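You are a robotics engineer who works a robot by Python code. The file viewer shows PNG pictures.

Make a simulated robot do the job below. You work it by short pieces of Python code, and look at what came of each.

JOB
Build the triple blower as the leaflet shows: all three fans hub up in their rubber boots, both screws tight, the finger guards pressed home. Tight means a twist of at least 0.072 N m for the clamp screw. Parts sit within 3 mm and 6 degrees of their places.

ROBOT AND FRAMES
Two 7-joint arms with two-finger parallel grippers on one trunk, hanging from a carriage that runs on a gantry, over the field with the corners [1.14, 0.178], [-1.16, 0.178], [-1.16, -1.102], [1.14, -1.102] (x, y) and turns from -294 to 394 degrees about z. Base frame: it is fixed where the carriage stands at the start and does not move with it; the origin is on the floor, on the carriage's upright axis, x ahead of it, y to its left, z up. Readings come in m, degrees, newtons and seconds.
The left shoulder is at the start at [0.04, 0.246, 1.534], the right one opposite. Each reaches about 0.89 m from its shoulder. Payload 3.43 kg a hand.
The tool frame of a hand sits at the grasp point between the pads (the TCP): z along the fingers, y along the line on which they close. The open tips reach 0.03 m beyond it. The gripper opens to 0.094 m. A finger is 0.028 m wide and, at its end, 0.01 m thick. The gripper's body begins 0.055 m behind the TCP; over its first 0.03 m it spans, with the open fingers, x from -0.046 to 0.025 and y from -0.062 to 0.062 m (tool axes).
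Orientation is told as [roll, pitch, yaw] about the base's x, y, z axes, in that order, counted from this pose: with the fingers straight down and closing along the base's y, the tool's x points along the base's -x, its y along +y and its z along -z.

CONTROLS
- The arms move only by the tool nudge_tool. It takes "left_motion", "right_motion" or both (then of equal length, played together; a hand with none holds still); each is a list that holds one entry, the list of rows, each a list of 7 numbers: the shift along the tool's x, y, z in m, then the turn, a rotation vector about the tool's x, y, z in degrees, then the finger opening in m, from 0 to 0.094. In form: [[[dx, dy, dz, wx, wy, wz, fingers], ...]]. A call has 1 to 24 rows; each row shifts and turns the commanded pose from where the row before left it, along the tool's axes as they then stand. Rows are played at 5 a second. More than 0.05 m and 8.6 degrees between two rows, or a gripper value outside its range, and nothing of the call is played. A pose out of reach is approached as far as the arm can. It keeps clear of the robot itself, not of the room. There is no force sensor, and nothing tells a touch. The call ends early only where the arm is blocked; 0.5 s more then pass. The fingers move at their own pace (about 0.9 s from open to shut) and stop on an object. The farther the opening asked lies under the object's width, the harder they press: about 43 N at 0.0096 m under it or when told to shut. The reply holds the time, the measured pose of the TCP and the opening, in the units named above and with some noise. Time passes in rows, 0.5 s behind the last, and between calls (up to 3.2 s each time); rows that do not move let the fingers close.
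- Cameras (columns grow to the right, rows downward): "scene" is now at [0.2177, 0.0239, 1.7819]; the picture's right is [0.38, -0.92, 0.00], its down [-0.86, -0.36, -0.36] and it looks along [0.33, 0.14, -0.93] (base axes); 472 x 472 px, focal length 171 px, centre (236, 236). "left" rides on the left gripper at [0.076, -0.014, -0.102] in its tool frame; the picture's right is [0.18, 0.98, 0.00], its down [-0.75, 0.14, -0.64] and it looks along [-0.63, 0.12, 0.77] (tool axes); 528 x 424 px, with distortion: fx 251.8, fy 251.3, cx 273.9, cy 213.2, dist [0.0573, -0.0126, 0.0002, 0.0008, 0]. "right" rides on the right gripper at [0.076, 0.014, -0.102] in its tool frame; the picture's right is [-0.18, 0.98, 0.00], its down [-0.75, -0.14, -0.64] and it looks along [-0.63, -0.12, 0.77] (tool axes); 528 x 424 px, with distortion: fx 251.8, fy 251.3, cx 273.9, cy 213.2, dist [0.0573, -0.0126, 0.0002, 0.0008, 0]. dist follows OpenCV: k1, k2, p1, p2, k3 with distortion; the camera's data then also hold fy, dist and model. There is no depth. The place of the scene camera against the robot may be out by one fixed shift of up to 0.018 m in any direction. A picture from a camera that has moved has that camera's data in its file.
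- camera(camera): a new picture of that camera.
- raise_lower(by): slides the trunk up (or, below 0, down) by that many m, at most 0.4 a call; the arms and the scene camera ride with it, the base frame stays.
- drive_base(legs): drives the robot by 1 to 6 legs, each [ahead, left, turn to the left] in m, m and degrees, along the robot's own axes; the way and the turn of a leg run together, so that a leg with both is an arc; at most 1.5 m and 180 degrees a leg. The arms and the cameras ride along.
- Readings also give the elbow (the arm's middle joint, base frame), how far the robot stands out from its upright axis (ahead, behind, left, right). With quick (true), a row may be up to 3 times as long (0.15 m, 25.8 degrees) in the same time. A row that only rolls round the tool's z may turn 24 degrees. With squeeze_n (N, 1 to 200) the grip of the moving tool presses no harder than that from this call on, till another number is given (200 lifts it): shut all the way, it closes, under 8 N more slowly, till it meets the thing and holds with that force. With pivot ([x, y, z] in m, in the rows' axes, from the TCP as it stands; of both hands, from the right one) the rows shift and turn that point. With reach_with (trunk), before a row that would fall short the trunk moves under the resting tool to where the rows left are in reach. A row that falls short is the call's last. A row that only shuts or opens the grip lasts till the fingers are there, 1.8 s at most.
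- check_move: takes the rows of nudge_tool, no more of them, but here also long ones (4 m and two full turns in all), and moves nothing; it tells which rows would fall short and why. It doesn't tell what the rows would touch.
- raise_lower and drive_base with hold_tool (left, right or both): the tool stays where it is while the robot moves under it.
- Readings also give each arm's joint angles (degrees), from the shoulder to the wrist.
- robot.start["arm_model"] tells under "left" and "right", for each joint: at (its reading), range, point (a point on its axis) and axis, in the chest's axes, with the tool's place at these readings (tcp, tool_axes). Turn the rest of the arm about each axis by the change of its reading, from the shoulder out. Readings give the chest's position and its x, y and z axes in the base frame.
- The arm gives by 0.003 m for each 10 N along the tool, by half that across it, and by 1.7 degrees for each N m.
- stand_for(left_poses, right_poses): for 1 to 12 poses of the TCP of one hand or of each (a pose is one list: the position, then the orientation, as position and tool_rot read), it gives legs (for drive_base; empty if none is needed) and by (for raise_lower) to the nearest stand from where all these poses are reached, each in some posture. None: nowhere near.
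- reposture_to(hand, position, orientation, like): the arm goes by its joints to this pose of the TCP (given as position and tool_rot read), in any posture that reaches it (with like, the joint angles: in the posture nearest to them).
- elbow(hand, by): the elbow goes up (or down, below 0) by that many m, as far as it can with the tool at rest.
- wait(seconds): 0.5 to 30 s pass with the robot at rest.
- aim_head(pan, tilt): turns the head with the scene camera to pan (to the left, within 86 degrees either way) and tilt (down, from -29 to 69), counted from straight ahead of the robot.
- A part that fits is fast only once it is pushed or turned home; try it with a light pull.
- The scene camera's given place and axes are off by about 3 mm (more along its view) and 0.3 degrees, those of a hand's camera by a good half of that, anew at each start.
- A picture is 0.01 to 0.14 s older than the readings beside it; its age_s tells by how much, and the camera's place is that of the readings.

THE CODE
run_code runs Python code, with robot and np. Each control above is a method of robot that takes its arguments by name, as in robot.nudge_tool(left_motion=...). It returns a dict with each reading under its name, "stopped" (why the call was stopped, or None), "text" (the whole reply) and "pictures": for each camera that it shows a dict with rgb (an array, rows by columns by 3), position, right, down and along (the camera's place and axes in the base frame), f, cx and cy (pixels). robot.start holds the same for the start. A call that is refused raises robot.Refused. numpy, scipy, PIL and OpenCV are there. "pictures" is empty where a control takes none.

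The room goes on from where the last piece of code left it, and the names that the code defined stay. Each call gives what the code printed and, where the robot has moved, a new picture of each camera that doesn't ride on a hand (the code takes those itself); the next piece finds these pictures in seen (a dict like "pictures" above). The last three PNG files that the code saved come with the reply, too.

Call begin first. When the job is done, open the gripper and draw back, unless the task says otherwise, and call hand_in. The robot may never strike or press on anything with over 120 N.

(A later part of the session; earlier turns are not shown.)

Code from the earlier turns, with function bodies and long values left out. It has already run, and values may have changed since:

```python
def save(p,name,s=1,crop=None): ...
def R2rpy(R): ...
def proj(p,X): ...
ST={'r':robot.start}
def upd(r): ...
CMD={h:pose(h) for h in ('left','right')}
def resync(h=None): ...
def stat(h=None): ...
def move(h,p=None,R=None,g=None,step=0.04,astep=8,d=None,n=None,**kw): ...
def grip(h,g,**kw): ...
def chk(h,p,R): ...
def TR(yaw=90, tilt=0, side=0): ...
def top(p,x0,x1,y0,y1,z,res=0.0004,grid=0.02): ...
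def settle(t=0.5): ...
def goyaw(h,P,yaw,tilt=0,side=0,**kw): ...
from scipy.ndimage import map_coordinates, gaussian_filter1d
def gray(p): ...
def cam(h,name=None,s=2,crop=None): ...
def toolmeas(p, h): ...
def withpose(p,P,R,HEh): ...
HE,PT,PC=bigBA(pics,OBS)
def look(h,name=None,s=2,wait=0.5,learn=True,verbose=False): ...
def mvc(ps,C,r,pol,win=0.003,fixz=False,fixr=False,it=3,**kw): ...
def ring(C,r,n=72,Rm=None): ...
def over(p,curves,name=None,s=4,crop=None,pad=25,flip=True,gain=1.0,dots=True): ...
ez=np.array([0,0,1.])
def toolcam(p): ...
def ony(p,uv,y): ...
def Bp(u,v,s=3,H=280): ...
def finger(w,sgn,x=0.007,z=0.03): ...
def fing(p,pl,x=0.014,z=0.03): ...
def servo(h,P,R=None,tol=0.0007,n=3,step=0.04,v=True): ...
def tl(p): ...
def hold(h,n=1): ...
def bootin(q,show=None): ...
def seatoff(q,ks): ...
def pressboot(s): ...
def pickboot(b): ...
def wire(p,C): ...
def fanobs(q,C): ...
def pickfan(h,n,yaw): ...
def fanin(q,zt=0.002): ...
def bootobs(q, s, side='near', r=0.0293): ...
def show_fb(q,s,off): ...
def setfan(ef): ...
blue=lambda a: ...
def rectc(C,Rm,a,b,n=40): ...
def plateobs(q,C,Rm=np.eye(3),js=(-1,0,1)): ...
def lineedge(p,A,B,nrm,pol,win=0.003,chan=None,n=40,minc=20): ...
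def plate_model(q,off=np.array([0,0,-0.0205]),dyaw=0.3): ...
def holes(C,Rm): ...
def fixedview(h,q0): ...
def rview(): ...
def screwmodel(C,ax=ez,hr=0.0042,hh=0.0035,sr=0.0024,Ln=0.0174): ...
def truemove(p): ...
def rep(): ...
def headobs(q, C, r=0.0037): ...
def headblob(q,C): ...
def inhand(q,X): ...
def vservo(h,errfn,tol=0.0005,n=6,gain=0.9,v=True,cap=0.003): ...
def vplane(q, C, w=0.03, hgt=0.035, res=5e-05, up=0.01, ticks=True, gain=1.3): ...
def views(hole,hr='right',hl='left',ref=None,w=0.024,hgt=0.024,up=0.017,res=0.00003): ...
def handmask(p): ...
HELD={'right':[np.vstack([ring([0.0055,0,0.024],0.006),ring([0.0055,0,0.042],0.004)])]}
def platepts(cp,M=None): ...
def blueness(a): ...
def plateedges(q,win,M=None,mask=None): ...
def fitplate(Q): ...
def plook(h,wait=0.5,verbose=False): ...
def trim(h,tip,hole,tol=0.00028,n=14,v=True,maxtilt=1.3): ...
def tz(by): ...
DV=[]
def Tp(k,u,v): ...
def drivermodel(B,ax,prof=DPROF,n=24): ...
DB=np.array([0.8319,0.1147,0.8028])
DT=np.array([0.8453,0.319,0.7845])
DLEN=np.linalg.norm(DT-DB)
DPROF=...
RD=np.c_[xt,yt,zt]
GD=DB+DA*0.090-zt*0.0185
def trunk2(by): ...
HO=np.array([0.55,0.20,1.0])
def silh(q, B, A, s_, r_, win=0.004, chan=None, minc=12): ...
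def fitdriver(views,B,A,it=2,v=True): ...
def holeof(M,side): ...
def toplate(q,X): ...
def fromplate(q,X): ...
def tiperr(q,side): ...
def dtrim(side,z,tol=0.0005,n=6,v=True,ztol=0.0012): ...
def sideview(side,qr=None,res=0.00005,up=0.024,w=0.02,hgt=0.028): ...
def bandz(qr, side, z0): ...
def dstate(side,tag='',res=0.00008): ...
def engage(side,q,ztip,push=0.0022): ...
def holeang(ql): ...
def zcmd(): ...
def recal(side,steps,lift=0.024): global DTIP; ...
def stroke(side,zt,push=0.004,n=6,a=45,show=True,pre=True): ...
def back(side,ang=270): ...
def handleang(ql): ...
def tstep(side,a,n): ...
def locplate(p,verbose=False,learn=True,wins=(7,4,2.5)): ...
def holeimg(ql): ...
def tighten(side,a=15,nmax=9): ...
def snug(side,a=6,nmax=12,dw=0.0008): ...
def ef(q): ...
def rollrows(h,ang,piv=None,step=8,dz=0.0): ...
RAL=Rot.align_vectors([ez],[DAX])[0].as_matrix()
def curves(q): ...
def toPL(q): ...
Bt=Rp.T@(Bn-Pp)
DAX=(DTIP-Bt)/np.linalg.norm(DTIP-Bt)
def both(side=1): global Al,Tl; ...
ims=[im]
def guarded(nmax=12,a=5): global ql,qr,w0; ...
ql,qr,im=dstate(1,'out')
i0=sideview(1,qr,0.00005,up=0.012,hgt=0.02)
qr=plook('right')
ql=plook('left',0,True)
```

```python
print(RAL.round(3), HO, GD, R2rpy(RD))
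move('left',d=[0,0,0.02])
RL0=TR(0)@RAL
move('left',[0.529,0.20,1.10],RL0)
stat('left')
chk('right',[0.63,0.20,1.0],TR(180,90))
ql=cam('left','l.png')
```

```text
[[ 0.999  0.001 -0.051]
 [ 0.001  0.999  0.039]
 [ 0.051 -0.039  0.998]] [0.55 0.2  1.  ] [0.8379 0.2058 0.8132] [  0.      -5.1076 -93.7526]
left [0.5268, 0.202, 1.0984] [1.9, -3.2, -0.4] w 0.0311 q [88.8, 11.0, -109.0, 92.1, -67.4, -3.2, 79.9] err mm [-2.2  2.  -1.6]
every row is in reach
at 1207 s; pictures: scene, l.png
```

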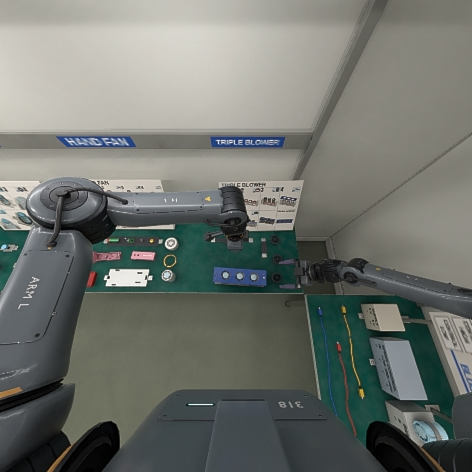

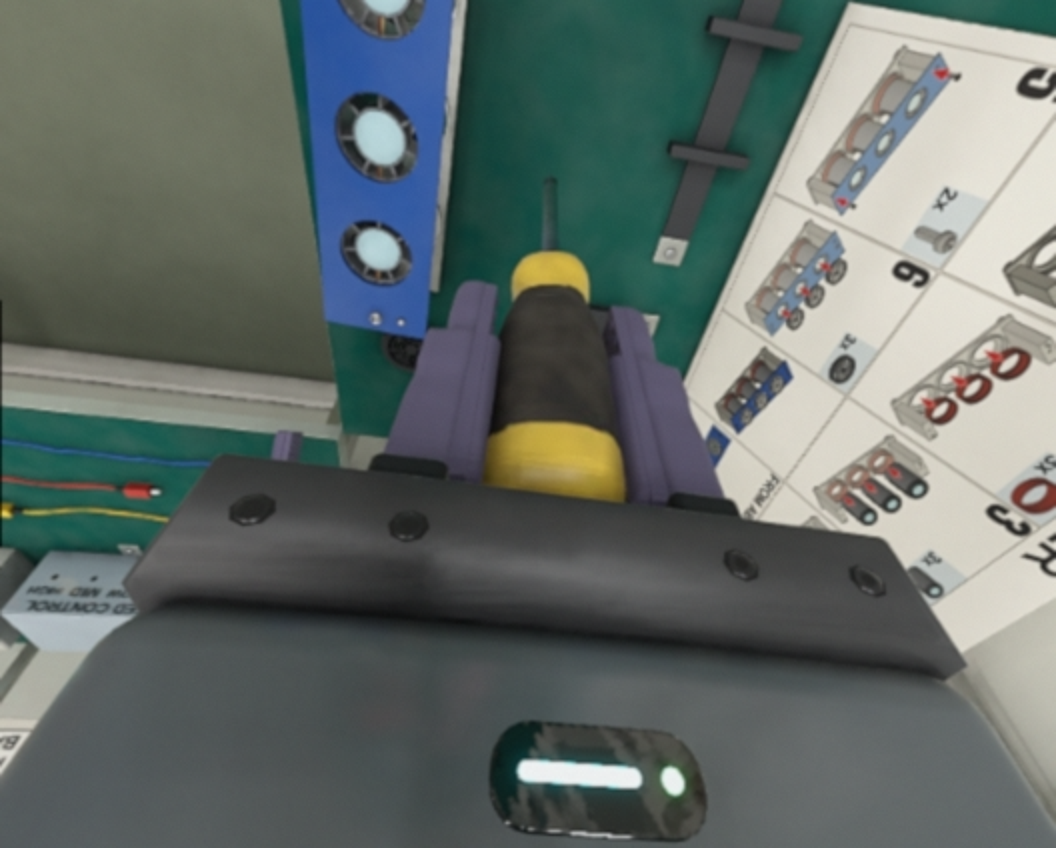

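```python
move('right',d=[0,0,0.05])
r=chk('right',[0.64,0.20,1.046],TR(180,90))
move('right',[0.64,0.20,1.046],TR(180,90),g=0.07)
settle(0.5); stat()
qr=cam('right'); ql=cam('left')
Pl,Rl=toolmeas(ql,'left'); Pr,Rr=toolmeas(qr,'right')
qr=withpose(qr,Pr,Rr,HE['right'])
Bw=Pl+Rl@Bt; Aw=Rl@DAX
print(Bw,Aw,Pr,R2rpy(Rr))
over(qr,drivermodel(Bw,Aw),'a.png',s=3,crop=(100,0,450,300))
```

```text
every row is in reach
left [0.5268, 0.2018, 1.0988] [1.8, -3.1, -0.1] w 0.0311 q [88.8, 11.0, -108.9, 92.2, -67.5, -3.3, 80.4] err mm [-2.2  1.8 -1.2]
right [0.6412, 0.2, 1.0472] [-83.9, -90.0, -95.9] w 0.0698 q [45.0, 43.3, -93.6, 74.2, 5.4, 58.9, 47.2] err mm [1.2 0.  1.2]
[0.5256 0.2036 1.1449] [ 0.0004  0.0015 -1.    ] [0.6406 0.1999 1.0466] [-115.6005  -89.9605  -64.2249]
at 1210 s; pictures: scene, a.png
```

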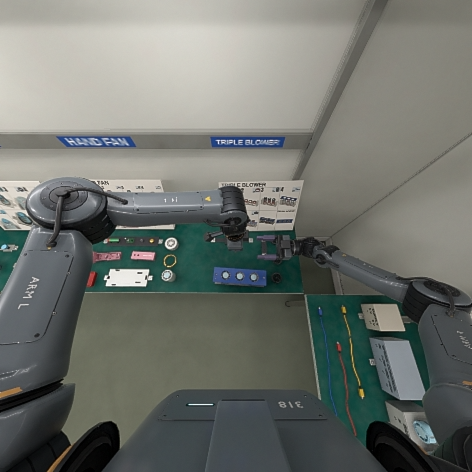

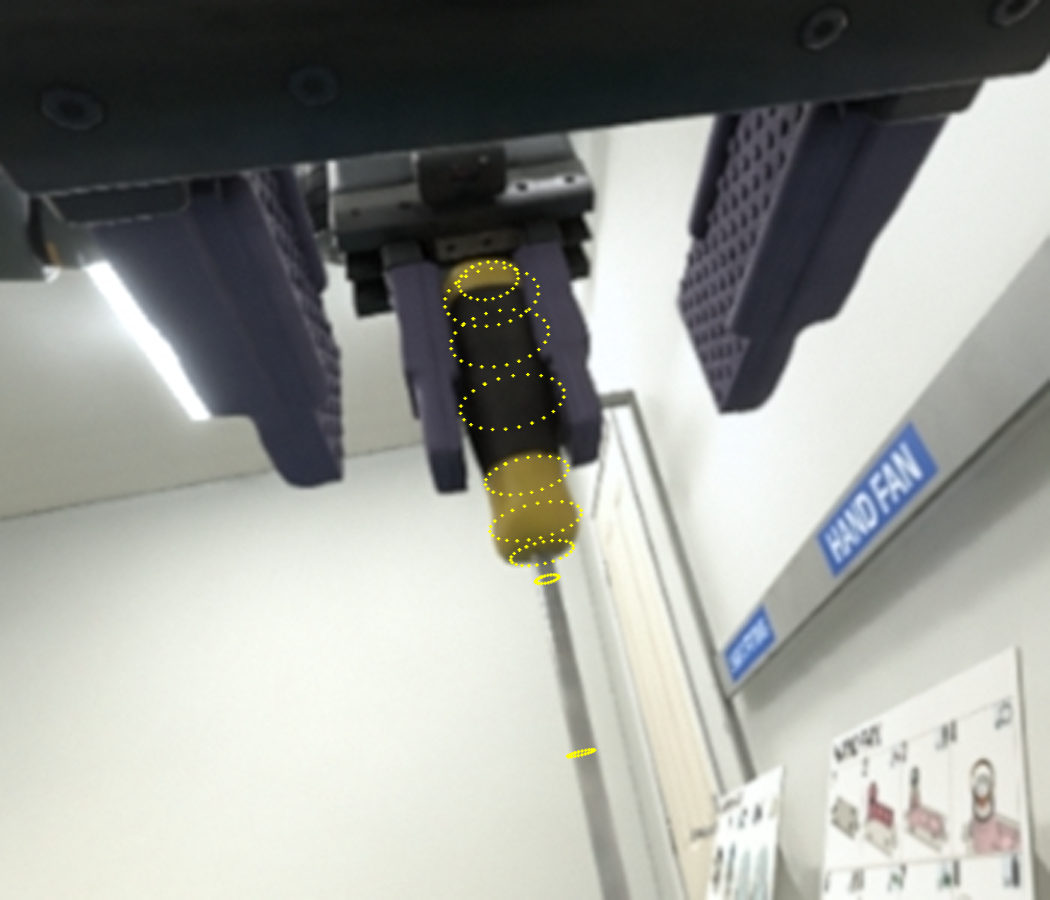

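```python
resync('right'); CMD['right']=(Pr.copy(),TR(180,90))
move('right',[0.59,0.2036,1.0505],TR(180,90),g=0.056,step=0.025)
move('right',[0.5441,0.2036,1.0505],TR(180,90),g=0.056,step=0.015)
settle(0.5)
qr=cam('right'); ql=cam('left')
Pl,Rl=toolmeas(ql,'left'); Pr,Rr=toolmeas(qr,'right')
qr=withpose(qr,Pr,Rr,HE['right'])
Bw=Pl+Rl@Bt; Aw=Rl@DAX
print(Bw,Aw,Pr, Rr.T@(Bw-Pr))
over(qr,drivermodel(Bw,Aw),'a.png',s=3,crop=(100,0,450,300)); save(ql,'l.png',2)
```

```text
[0.5256 0.2035 1.145 ] [ 0.0003  0.0014 -1.    ] [0.5425 0.2032 1.05  ] [-0.0949 -0.0004  0.0171]
at 1212 s; pictures: scene, a.png, l.png
```

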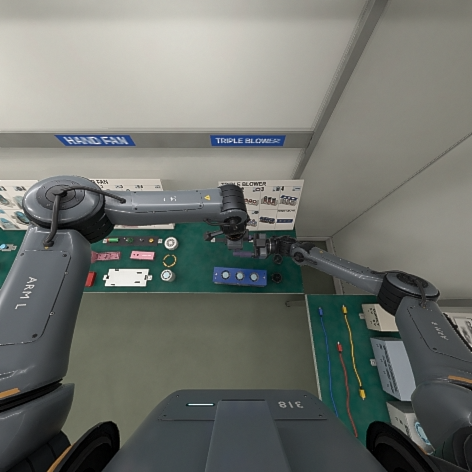

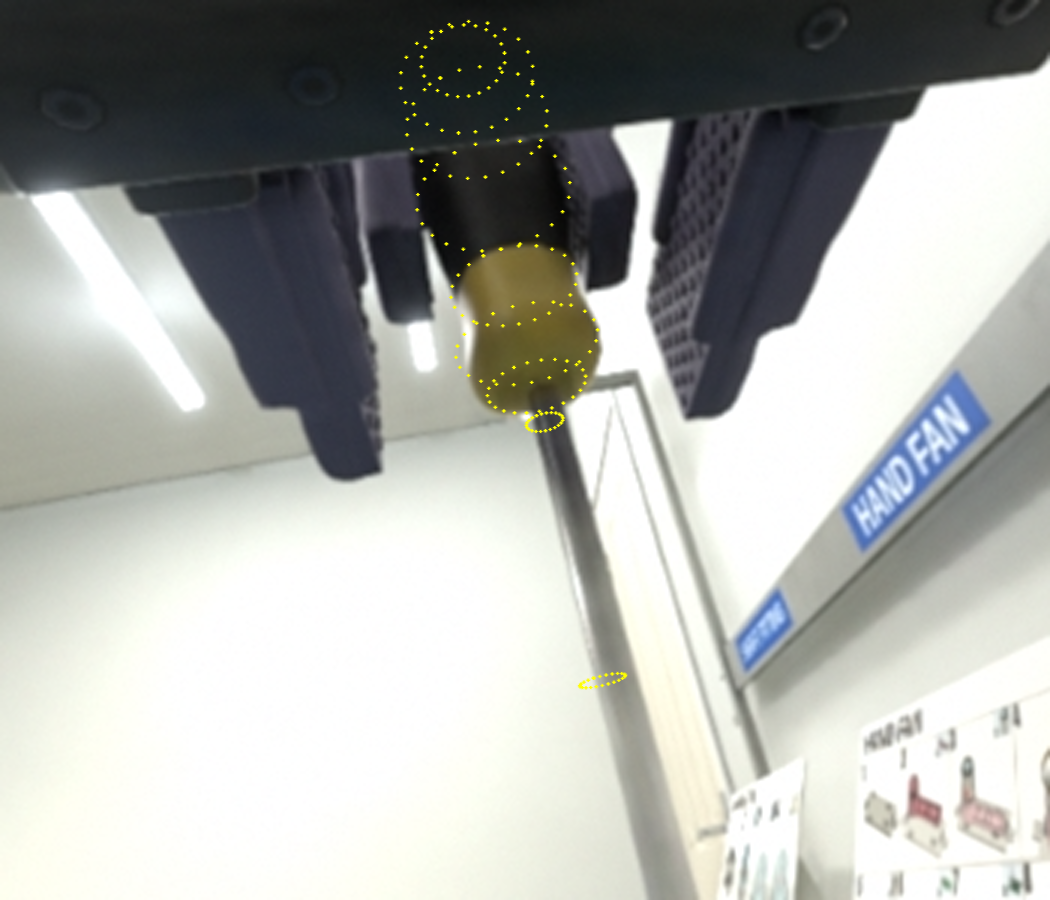

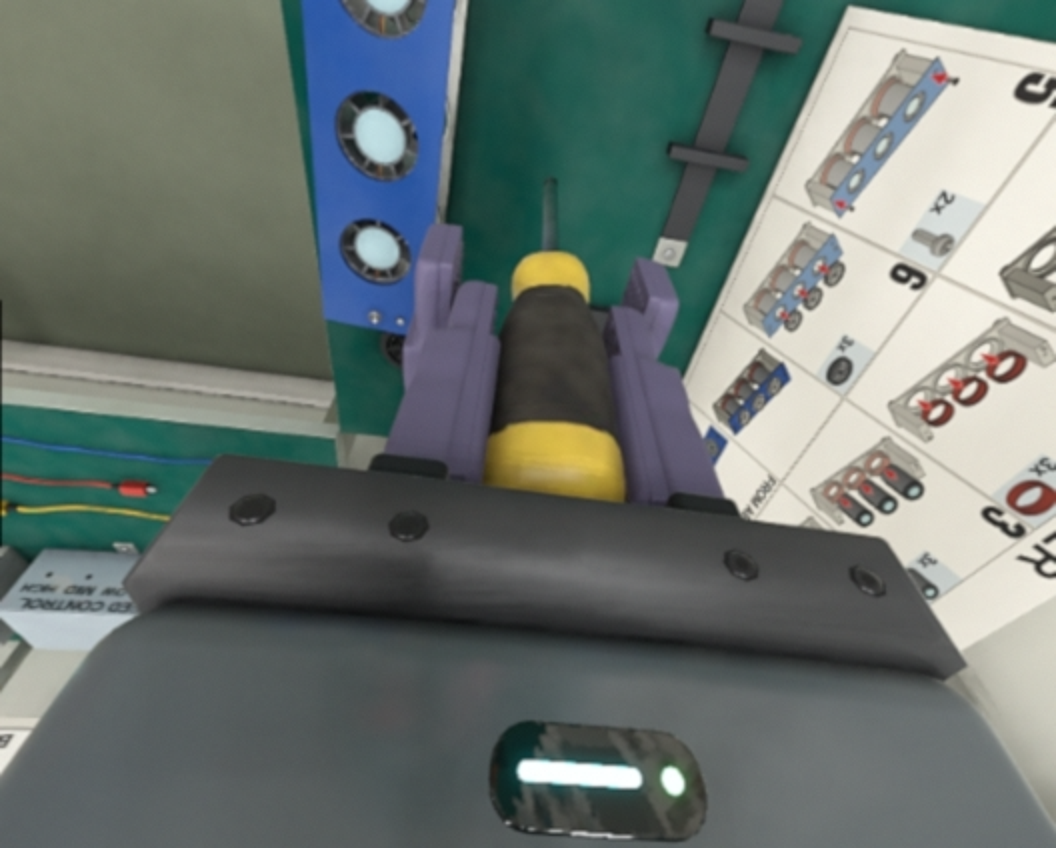

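```python
move('right',d=[0,0,0.0015])
grip('right',0,squeeze_n=42); hold('right',2); stat()
qr=cam('right'); ql=cam('left')
Pl,Rl=toolmeas(ql,'left'); Pr,Rr=toolmeas(qr,'right')
qr=withpose(qr,Pr,Rr,HE['right'])
Bw=Pl+Rl@Bt; Aw=Rl@DAX
print(Rr.T@(Bw-Pr))
over(qr,drivermodel(Bw,Aw),'a.png',s=3,crop=(100,0,450,300))
```

```text
left [0.5265, 0.2022, 1.0999] [1.7, -3.1, -0.1] w 0.031 q [89.3, 11.2, -108.5, 92.6, -68.1, -2.7, 80.7] err mm [-2.5  2.2 -0.1]
right [0.5428, 0.2029, 1.0538] [12.7, -90.1, 167.5] w 0.0234 q [45.2, 35.0, -91.5, 76.2, 2.2, 48.5, 46.0] err mm [-1.3 -0.7  1.8]
[-0.0929  0.0009  0.0171]
at 1214 s; pictures: scene, a.png
```

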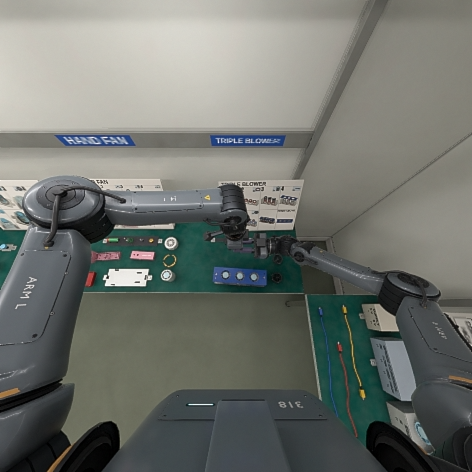

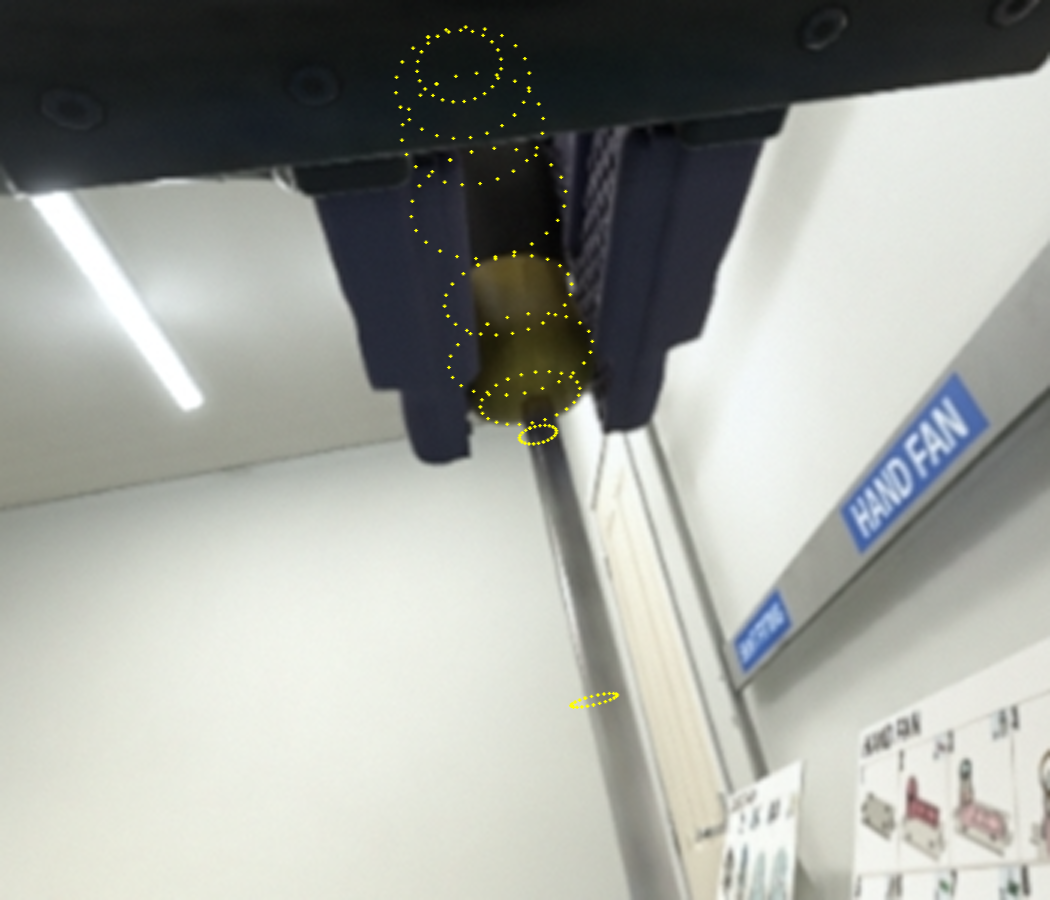

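```python
grip('left',0.06); HELD['left']=[] if False else HELD['left']
move('left',d=[0,0,0.085],step=0.025)
ql=cam('left','l.png')
move('left',d=[-0.15,-0.03,0.0])
qr=cam('right'); qt=toolcam(qr)
Br=np.array([-0.0929,0.0,0.0171]); Ar=np.array([1.0,0,0])
over(qt,drivermodel(Br,Ar),'a.png',s=3,crop=(100,0,450,300)); stat()
```

```text
left [0.3809, 0.1706, 1.1849] [2.3, -3.2, -0.1] w 0.0602 q [104.8, 37.2, -111.9, 118.4, -69.6, 2.7, 79.3] err mm [ 1.9  0.6 -0.1]
right [0.5431, 0.2041, 1.0522] [-7.0, -89.9, -172.7] w 0.0234 q [46.1, 35.2, -93.0, 76.8, 3.9, 48.1, 47.3] err mm [-1.   0.5  0.2]
at 1218 s; pictures: scene, l.png, a.png
```

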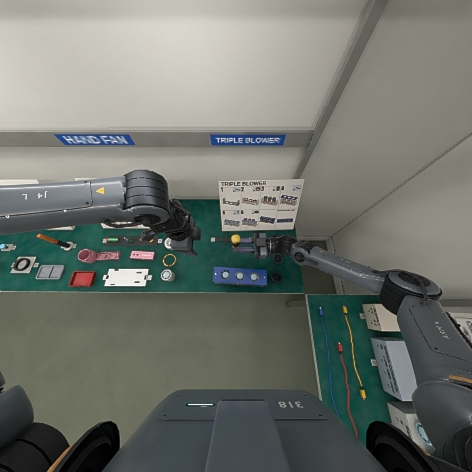

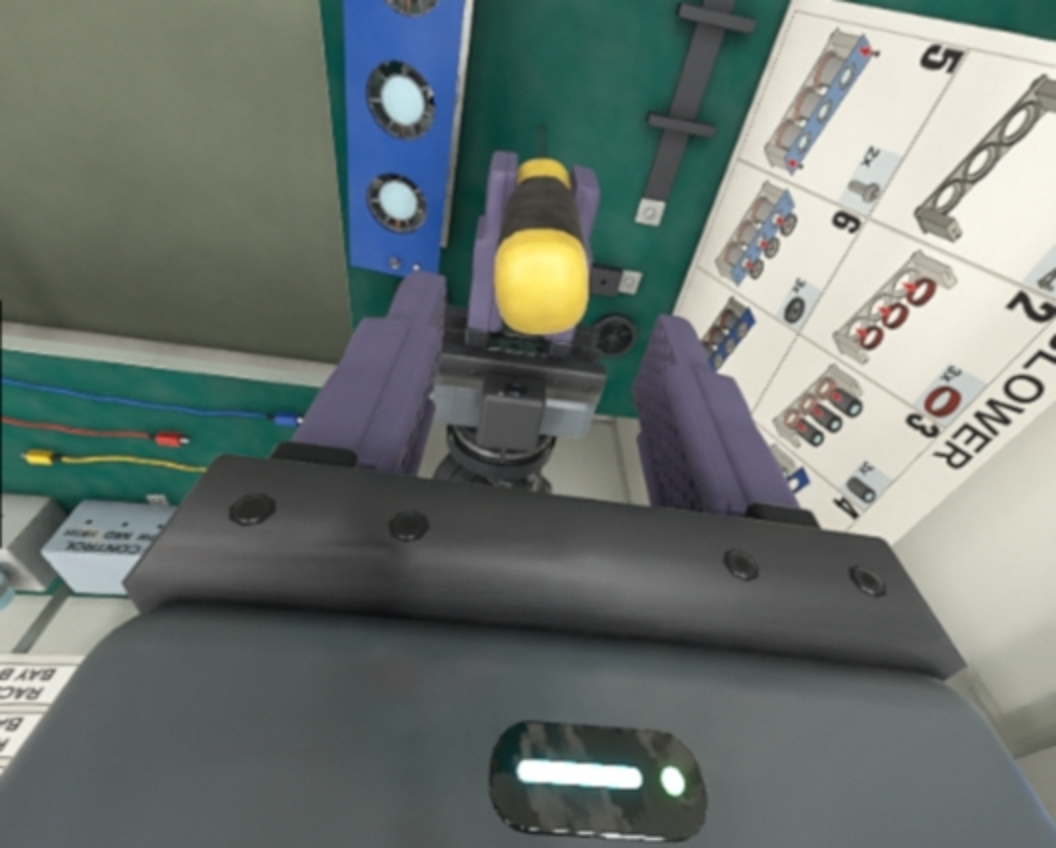

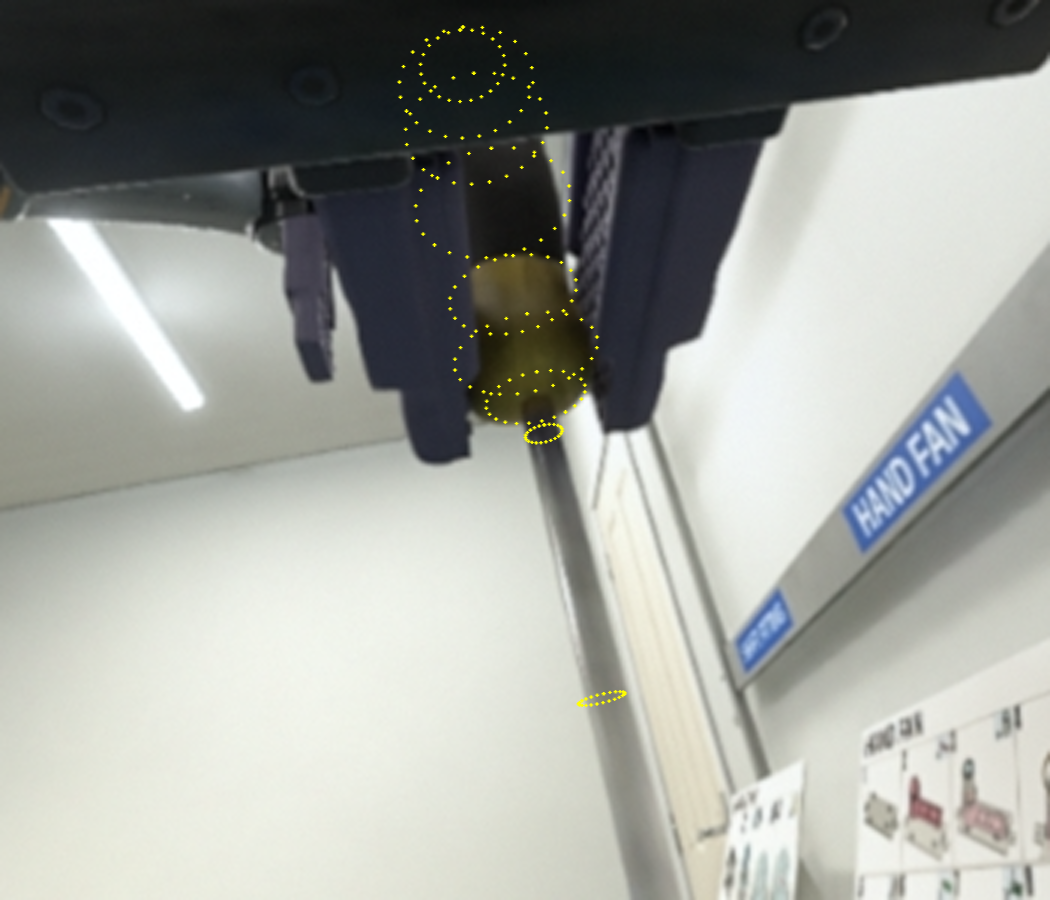

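```python
HELD['left']=[]
move('right',[0.62,0.19,1.10],TR(180,50))
move('right',[0.72,0.18,1.13],TR(180,0))
move('right',[0.80,0.19,1.13],TR(266.25,0))
stat(); print({k:v for k,v in ST['r'].items() if 'elbow' in k or 'chest pos' in k})
trunk2(-0.16)
stat(); print({k:v for k,v in ST['r'].items() if 'elbow' in k or 'chest pos' in k})
qr=cam('right'); qt=toolcam(qr)
over(qt,drivermodel(Br,Ar),'a.png',s=2,crop=(0,0,528,300))
```

```text
left [0.3807, 0.1705, 1.1844] [2.2, -3.1, -0.1] w 0.0602 q [104.5, 37.1, -111.8, 118.2, -69.8, 2.6, 79.3] err mm [ 1.7  0.5 -0.6]
right [0.8006, 0.1906, 1.1291] [-0.2, 0.1, -93.8] w 0.0233 q [103.8, 47.8, -122.3, 111.7, -66.0, 0.8, -24.3] err mm [ 0.6  0.6 -0.9]
{'left_elbow': [0.1086, 0.0696, 1.5301], 'right_elbow': [1.0129, 0.0407, 1.5129], 'chest position': [0.537, -0.2494, 1.4688]}
chest [0.5374, -0.2482, 1.3057]
left [0.3792, 0.1698, 1.0248] [2.2, -3.1, -0.1] w 0.0602 q [104.9, 37.2, -111.6, 118.4, -70.0, 2.9, 79.4] err mm [ 0.1 -0.1 -0.1]
right [0.8014, 0.191, 0.9696] [-0.2, 0.0, -93.9] w 0.0233 q [105.0, 47.5, -123.5, 112.1, -65.4, 1.3, -23.7] err mm [ 0.7  0.5 -0.2]
{'left_elbow': [0.1079, 0.07, 1.3712], 'right_elbow': [1.0137, 0.0373, 1.3579], 'chest position': [0.5374, -0.2482, 1.3057]}
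at 1227 s; pictures: scene, a.png
```

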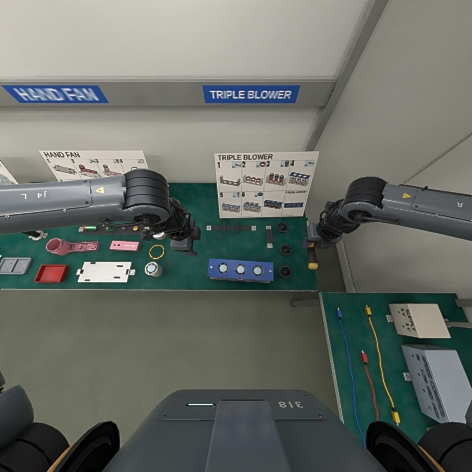

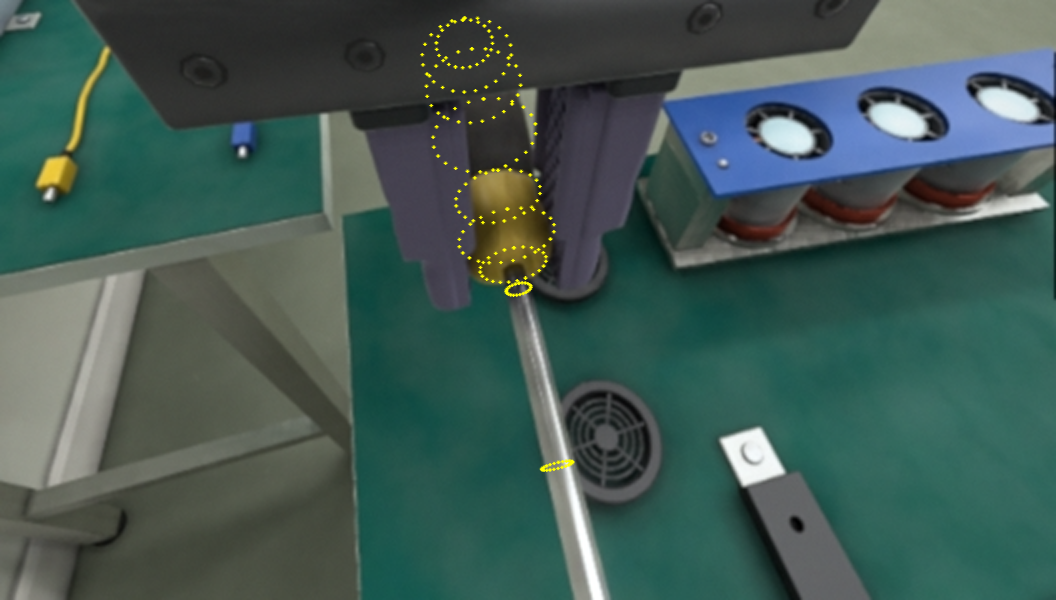

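```python
HELD['right']=[drivermodel(Br,Ar,DPROF[:7])[0],drivermodel(Br,Ar,DPROF[7:])[0]]
GD2=GD+RD@np.array([0.0029,0,0.0014]); print(GD2)
move('right',GD2+ez*0.06,RD); q=look('right',verbose=True); print(q['feat'],q['tool'][0]-GD2)
move('right',GD2+ez*0.015,RD,step=0.02); q=look('right',verbose=True); print(q['feat'],q['tool'][0]-GD2)
P,R=q['tool']; print('butt',P+R@Br,'tip',P+R@(Br+Ar*DLEN)); stat('right')
over(q,drivermodel(DB,(DT-DB)/np.linalg.norm(DT-DB)),'a.png',s=2,crop=(0,0,528,300))
```

```text
[0.8381 0.2086 0.8116]
loc ['h2'] [-0.5  -0.32  0.54  0.    0.02  0.01]
['h2'] [-0.0014  0.0007  0.0604]
[] [ 0.0002 -0.001   0.014 ]
butt [0.8318 0.1137 0.8164] tip [0.8458 0.3181 0.799 ]
right [0.8374, 0.2076, 0.8256] [-0.3, -4.8, -94.0] w 0.0233 q [86.9, 41.5, -127.1, 89.2, -53.5, 2.2, -37.8] err mm [-0.7 -0.6 -0.6]
at 1230 s; pictures: scene, a.png
```

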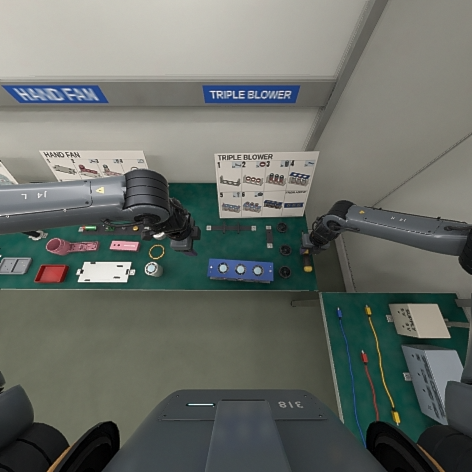

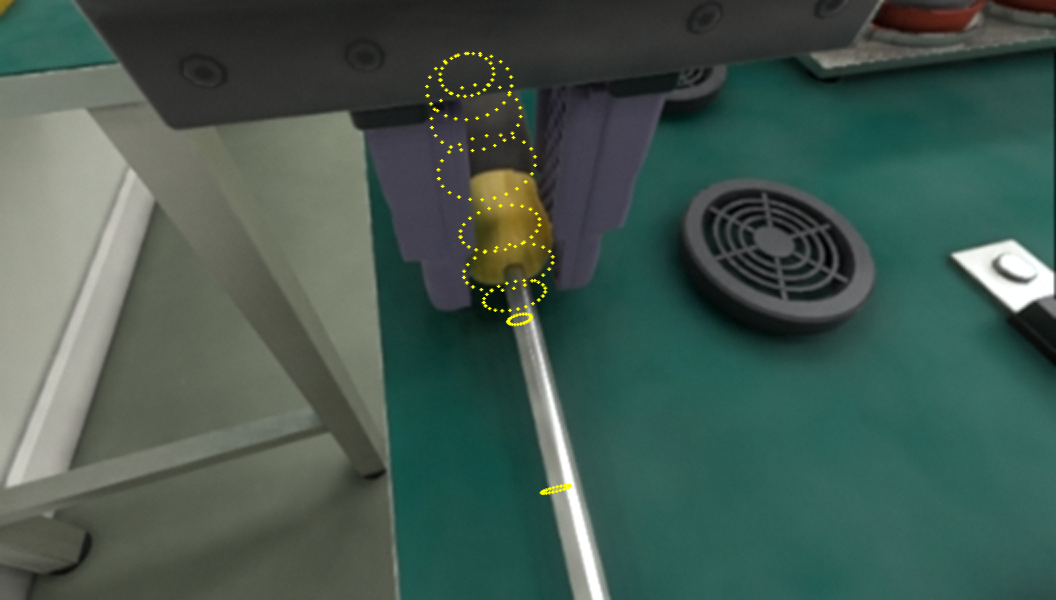

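```python
move('right',d=[0,0,-0.0135],step=0.004); settle(0.5); stat('right')
grip('right',0.04); settle(1.0)
q1=cam('right')
grip('right',0.056); settle(1.0); stat('right')
q=look('right',learn=False)
save(np.hstack([np.rot90(q1['rgb'][:300,140:400],2),np.rot90(q['rgb'][:300,140:400],2)]),'a.png',2.5)
```

```text
right [0.8379, 0.2088, 0.8135] [-0.4, -4.9, -93.9] w 0.0233 q [85.2, 40.5, -127.1, 87.2, -52.4, 2.2, -38.3] err mm [-0.2  0.6  0.8]
right [0.8379, 0.2088, 0.8135] [-0.4, -4.9, -93.9] w 0.0563 q [85.2, 40.5, -127.1, 87.2, -52.4, 2.2, -38.4] err mm [-0.2  0.6  0.8]
at 1236 s; pictures: scene, a.png
```

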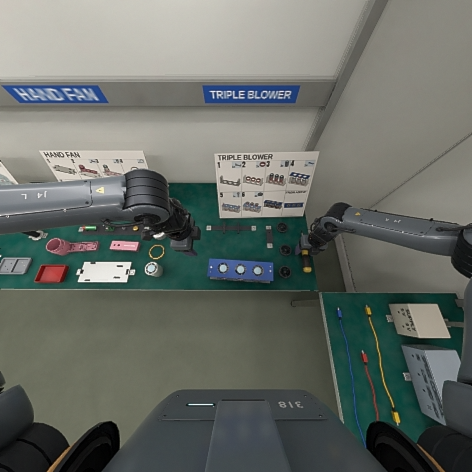

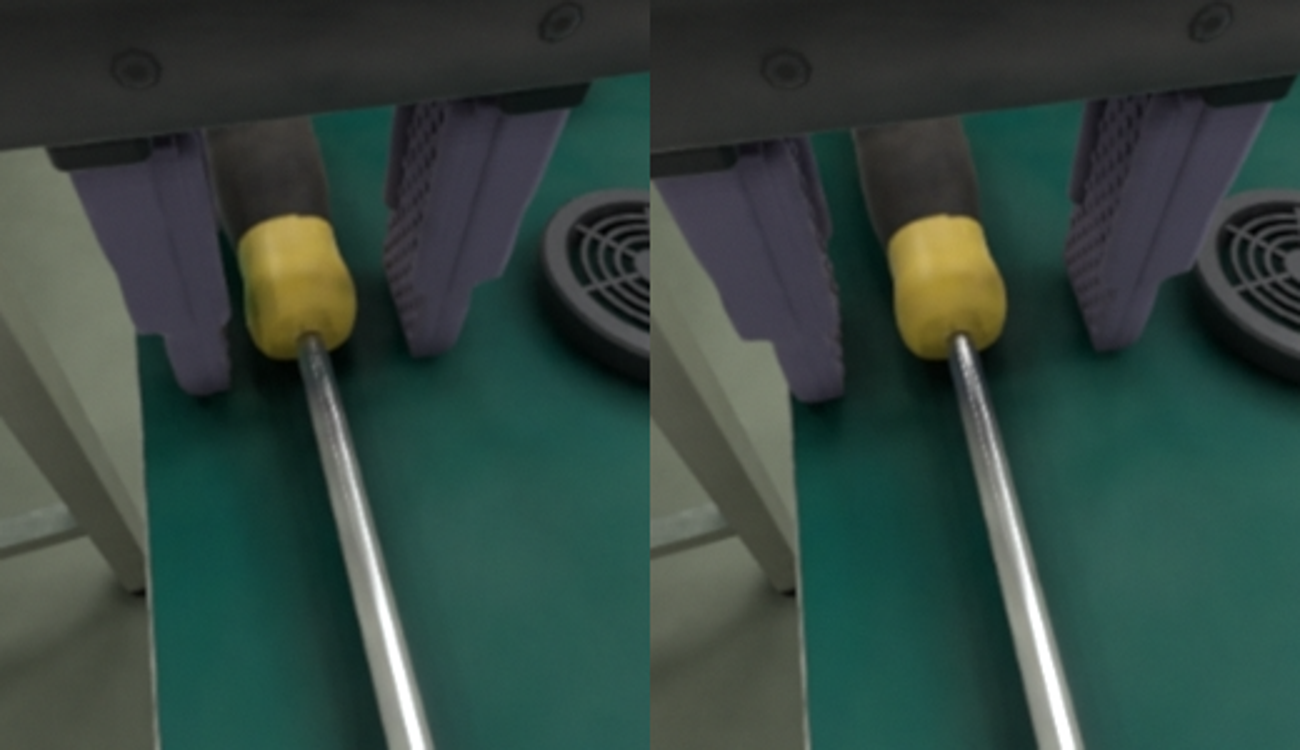

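```python
HELD['right']=[]
move('right',d=[0,0,0.07],step=0.02)
GV=[]
for P,y in (([0.775,0.20,0.88],266),([0.765,0.13,0.90],266),([0.76,0.27,0.88],266)):
    goyaw('right',P,y,g=0.094); q=look('right',verbose=True); GV.append(q)
save(np.vstack([np.hstack([np.rot90(q['rgb'][:260],2) for q in GV[:2]]),np.hstack([np.rot90(GV[2]['rgb'][:260],2)]*2)]),'a.png',1.4)
```

```text
loc ['h2'] [-0.38  0.75  0.19  0.01  0.01 -0.01]
loc ['h1', 'h2'] [-0.58 -0.03  0.38  0.    0.01  0.01]
at 1241 s; pictures: scene, a.png
```

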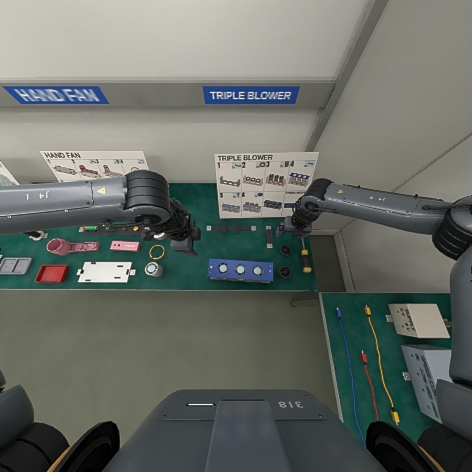

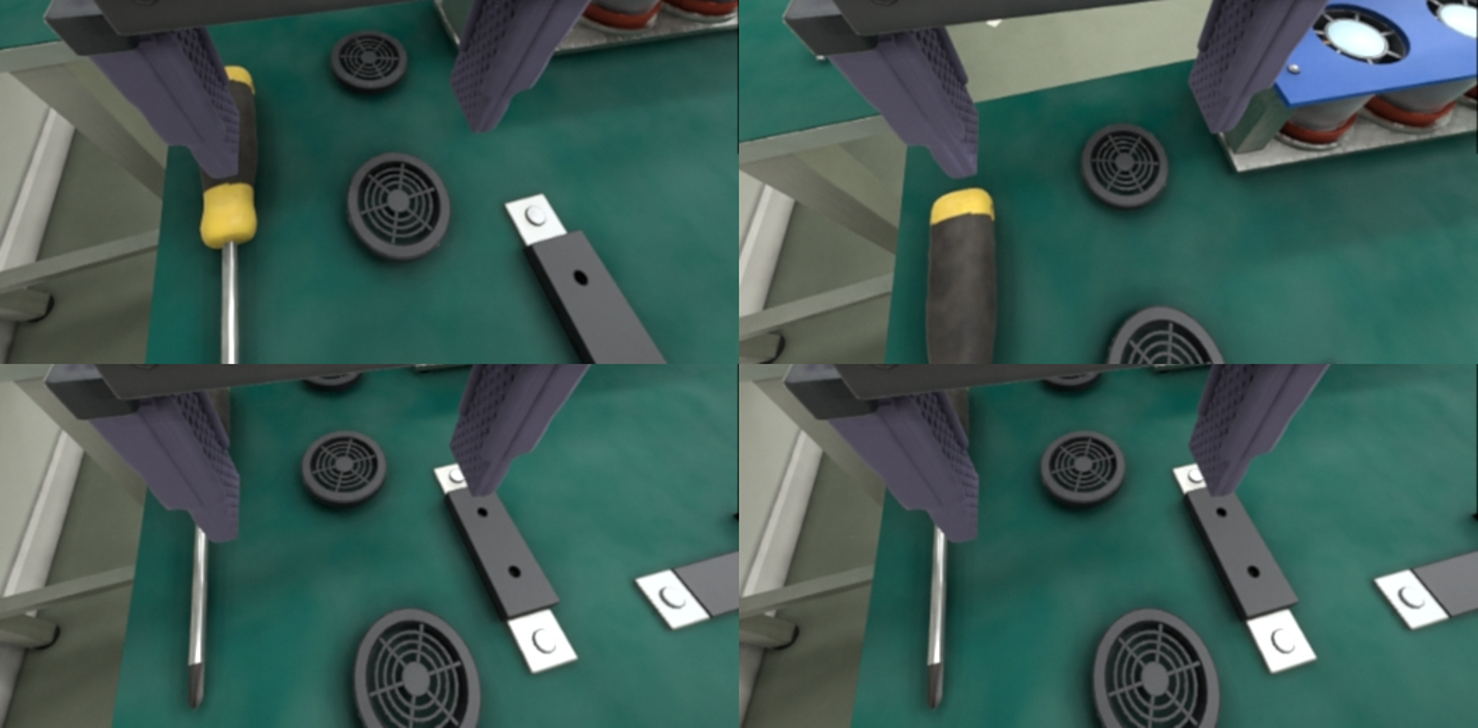

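```python
print(len(DV),[ (q['h'],q['position'].round(2)) for q in DV])
ims=[top(q,0.80,0.87,0.10,0.24,0.812,res=0.0003,grid=0) for q in DV[:6]+GV[:2]]
save(np.hstack(ims),'a.png',1.0)
```

```text
6 [('right', array([0.86, 0.21, 1.07])), ('right', array([0.86, 0.16, 1.03])), ('right', array([0.88, 0.28, 1.  ])), ('right', array([0.81, 0.16, 1.07])), ('right', array([0.81, 0.1 , 1.03])), ('right', array([0.83, 0.25, 0.98]))]
at 1241 s; pictures: a.png
```

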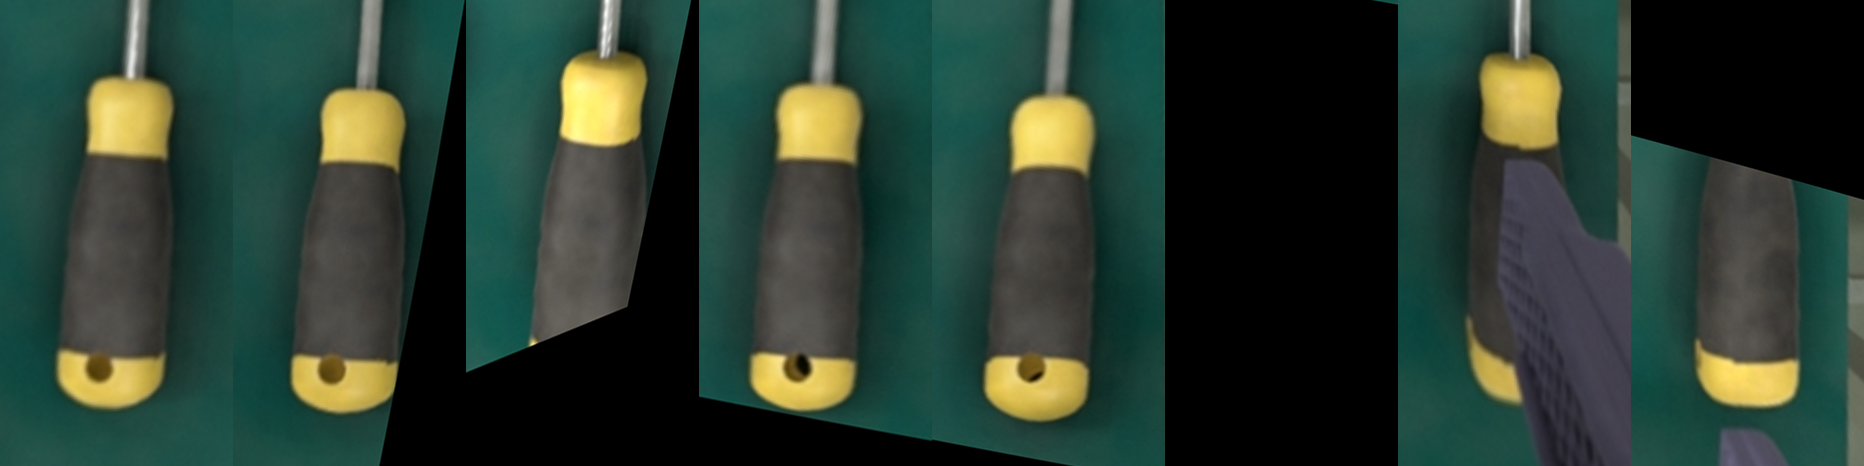

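```python
for P,y,t in (([0.775,0.19,0.87],180,0),([0.77,0.10,0.87],180,0),([0.77,0.30,0.88],200,0)):
    goyaw('right',P,y,t,g=0.094); q=look('right',verbose=True); GV.append(q)
G0=[np.array([0.745,0.105,0.791]),np.array([0.7534,0.2167,0.791]),np.array([0.755,0.335,0.791])]
rows=[]
for C in G0:
    rows.append(np.hstack([np.clip(top(q,C[0]-0.036,C[0]+0.036,C[1]-0.036,C[1]+0.036,C[2],res=0.0003,grid=0)*1.6,0,255).astype(np.uint8)[:238,:238] for q in GV]))
save(np.vstack(rows),'a.png',1.1)
```

```text
loc ['h1', 'h2'] [ 0.14  0.01 -0.15 -0.   -0.   -0.  ]
at 1248 s; pictures: scene, a.png
```

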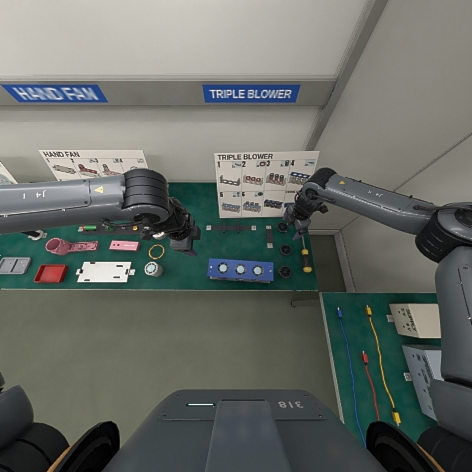

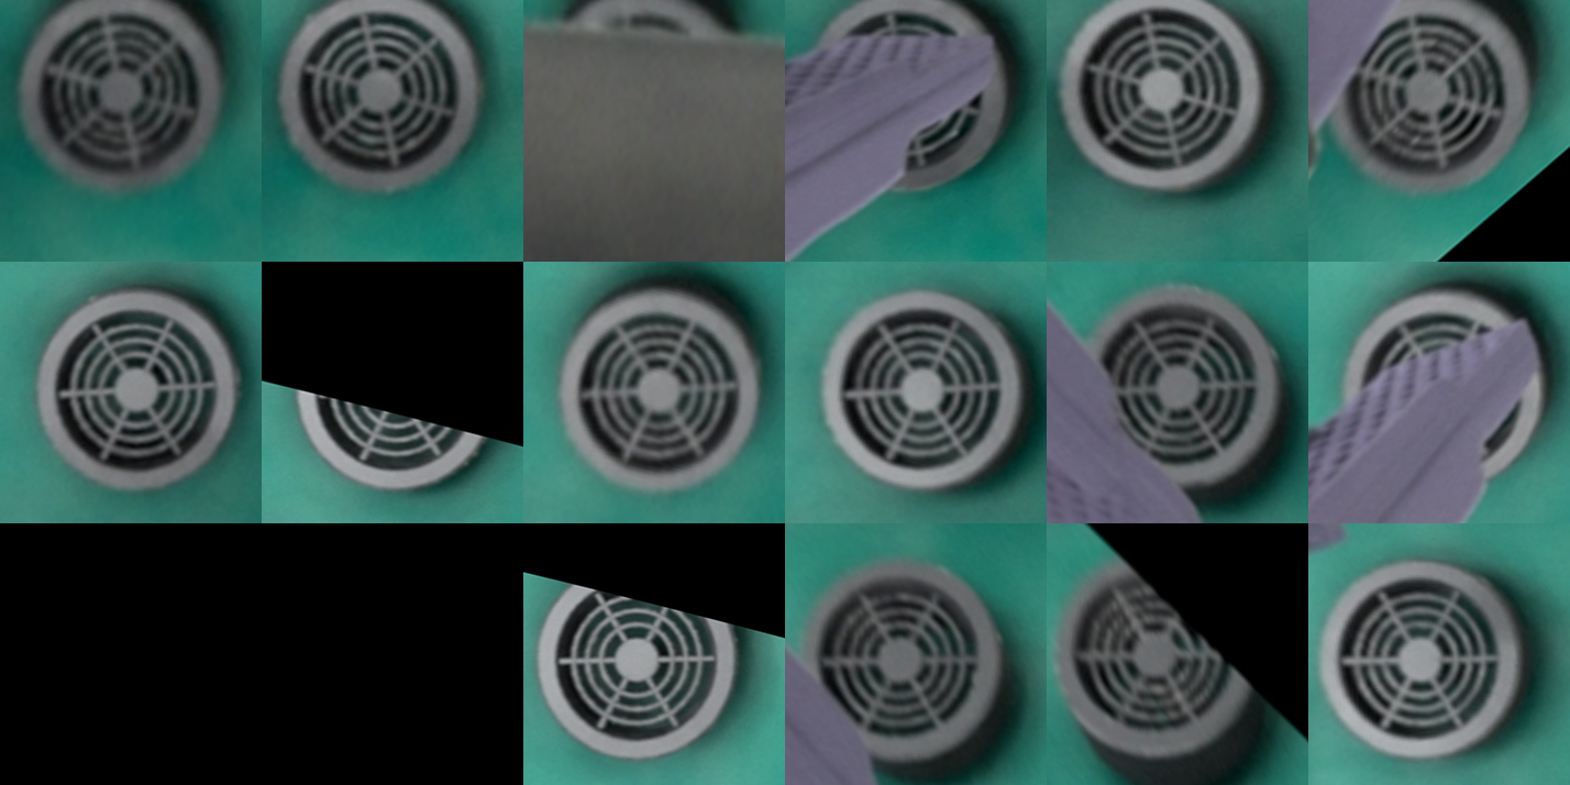

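```python
G0=[np.array([0.7415,0.1158,0.791]),np.array([0.755,0.2172,0.791]),np.array([0.7503,0.3335,0.791])]
grn=lambda a:a[...,1]-a[...,0]
def spokes(q,C,rs=(0.0075,0.0115,0.015,0.0195),Rm=None):
    th=np.radians(np.arange(0,360,1.0)); I=0; G=gray(q); Rm=np.eye(3) if Rm is None else Rm
    for r in np.arange(0.007,0.0195,0.0005):
        uv=proj(q,C+r*np.c_[np.cos(th),np.sin(th),0*th]@Rm.T); I=I+map_coordinates(G,[uv[:,1],uv[:,0]],order=1,mode='nearest')
    I=I-gaussian_filter1d(I,12,mode='wrap')
    z=sum((I*np.exp(1j*6*k*th)).sum()*np.exp(-1j*6*k*np.radians(np.arange(-30,30,0.1))) for k in (1,2,3)).real
    return round(float(np.arange(-30,30,0.1)[z.argmax()]),1)
use=[(0,1,4),(0,2,3),(3,5)]
GC=[];GA=[]
for C,u in zip(G0,use):
    ps=[GV[i] for i in u]
    o=mvc(ps,C,0.027,+1,win=0.003,chan=grn,side='far',half=95); print('outer',o)
    o2=mvc(ps,o[0],0.022,+1,win=0.002,side='near',half=95); print('inner',o2)
    o3=mvc(ps,o[0],0.0057,-1,win=0.0015); print('hub',o3)
    a=[spokes(p,o3[0]) for p in ps]; print(a)
    GC.append(o3[0]); GA.append(np.median(a))
```

```text
outer (array([0.7413, 0.1166, 0.7924]), np.float64(0.02753), 0.31, 149)
inner (array([0.7411, 0.1165, 0.7925]), np.float64(0.02164), 0.22, 180)
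hub (array([0.7411, 0.1166, 0.7916]), np.float64(0.00596), 0.32, 176)
[-18.4, -18.0, -17.9]
outer (array([0.7545, 0.2178, 0.7911]), np.float64(0.02756), 0.18, 180)
inner (array([0.7546, 0.2179, 0.7925]), np.float64(0.02182), 0.12, 180)
hub (array([0.7545, 0.2178, 0.7909]), np.float64(0.00594), 0.14, 180)
[3.3, 3.4, 3.6]
outer (array([0.7497, 0.3339, 0.7903]), np.float64(0.02803), 0.24, 99)
inner (array([0.7496, 0.3341, 0.7917]), np.float64(0.02173), 0.22, 106)
hub (array([0.7498, 0.3339, 0.791 ]), np.float64(0.006), 0.27, 120)
[0.9, 1.0]
at 1248 s; pictures: none, as the robot has not moved
```

```python
r=chk('right',[0.755,0.215,0.86],TR(180,35))
goyaw('right',[0.76,0.217,0.885],180,0)
goyaw('right',[0.755,0.217,0.85],180,35); q=look('right',verbose=True); GS=q
print(q['position'])
save(np.rot90(q['rgb'],2),'b.png',2)
save(vplane(q,np.r_[GC[1][:2],0.780],0.07,0.04,0.00007,up=0.025,gain=1.8),'a.png')
```

```text
every row is in reach
[0.8767 0.2024 0.8893]
at 1251 s; pictures: scene, b.png, a.png
```

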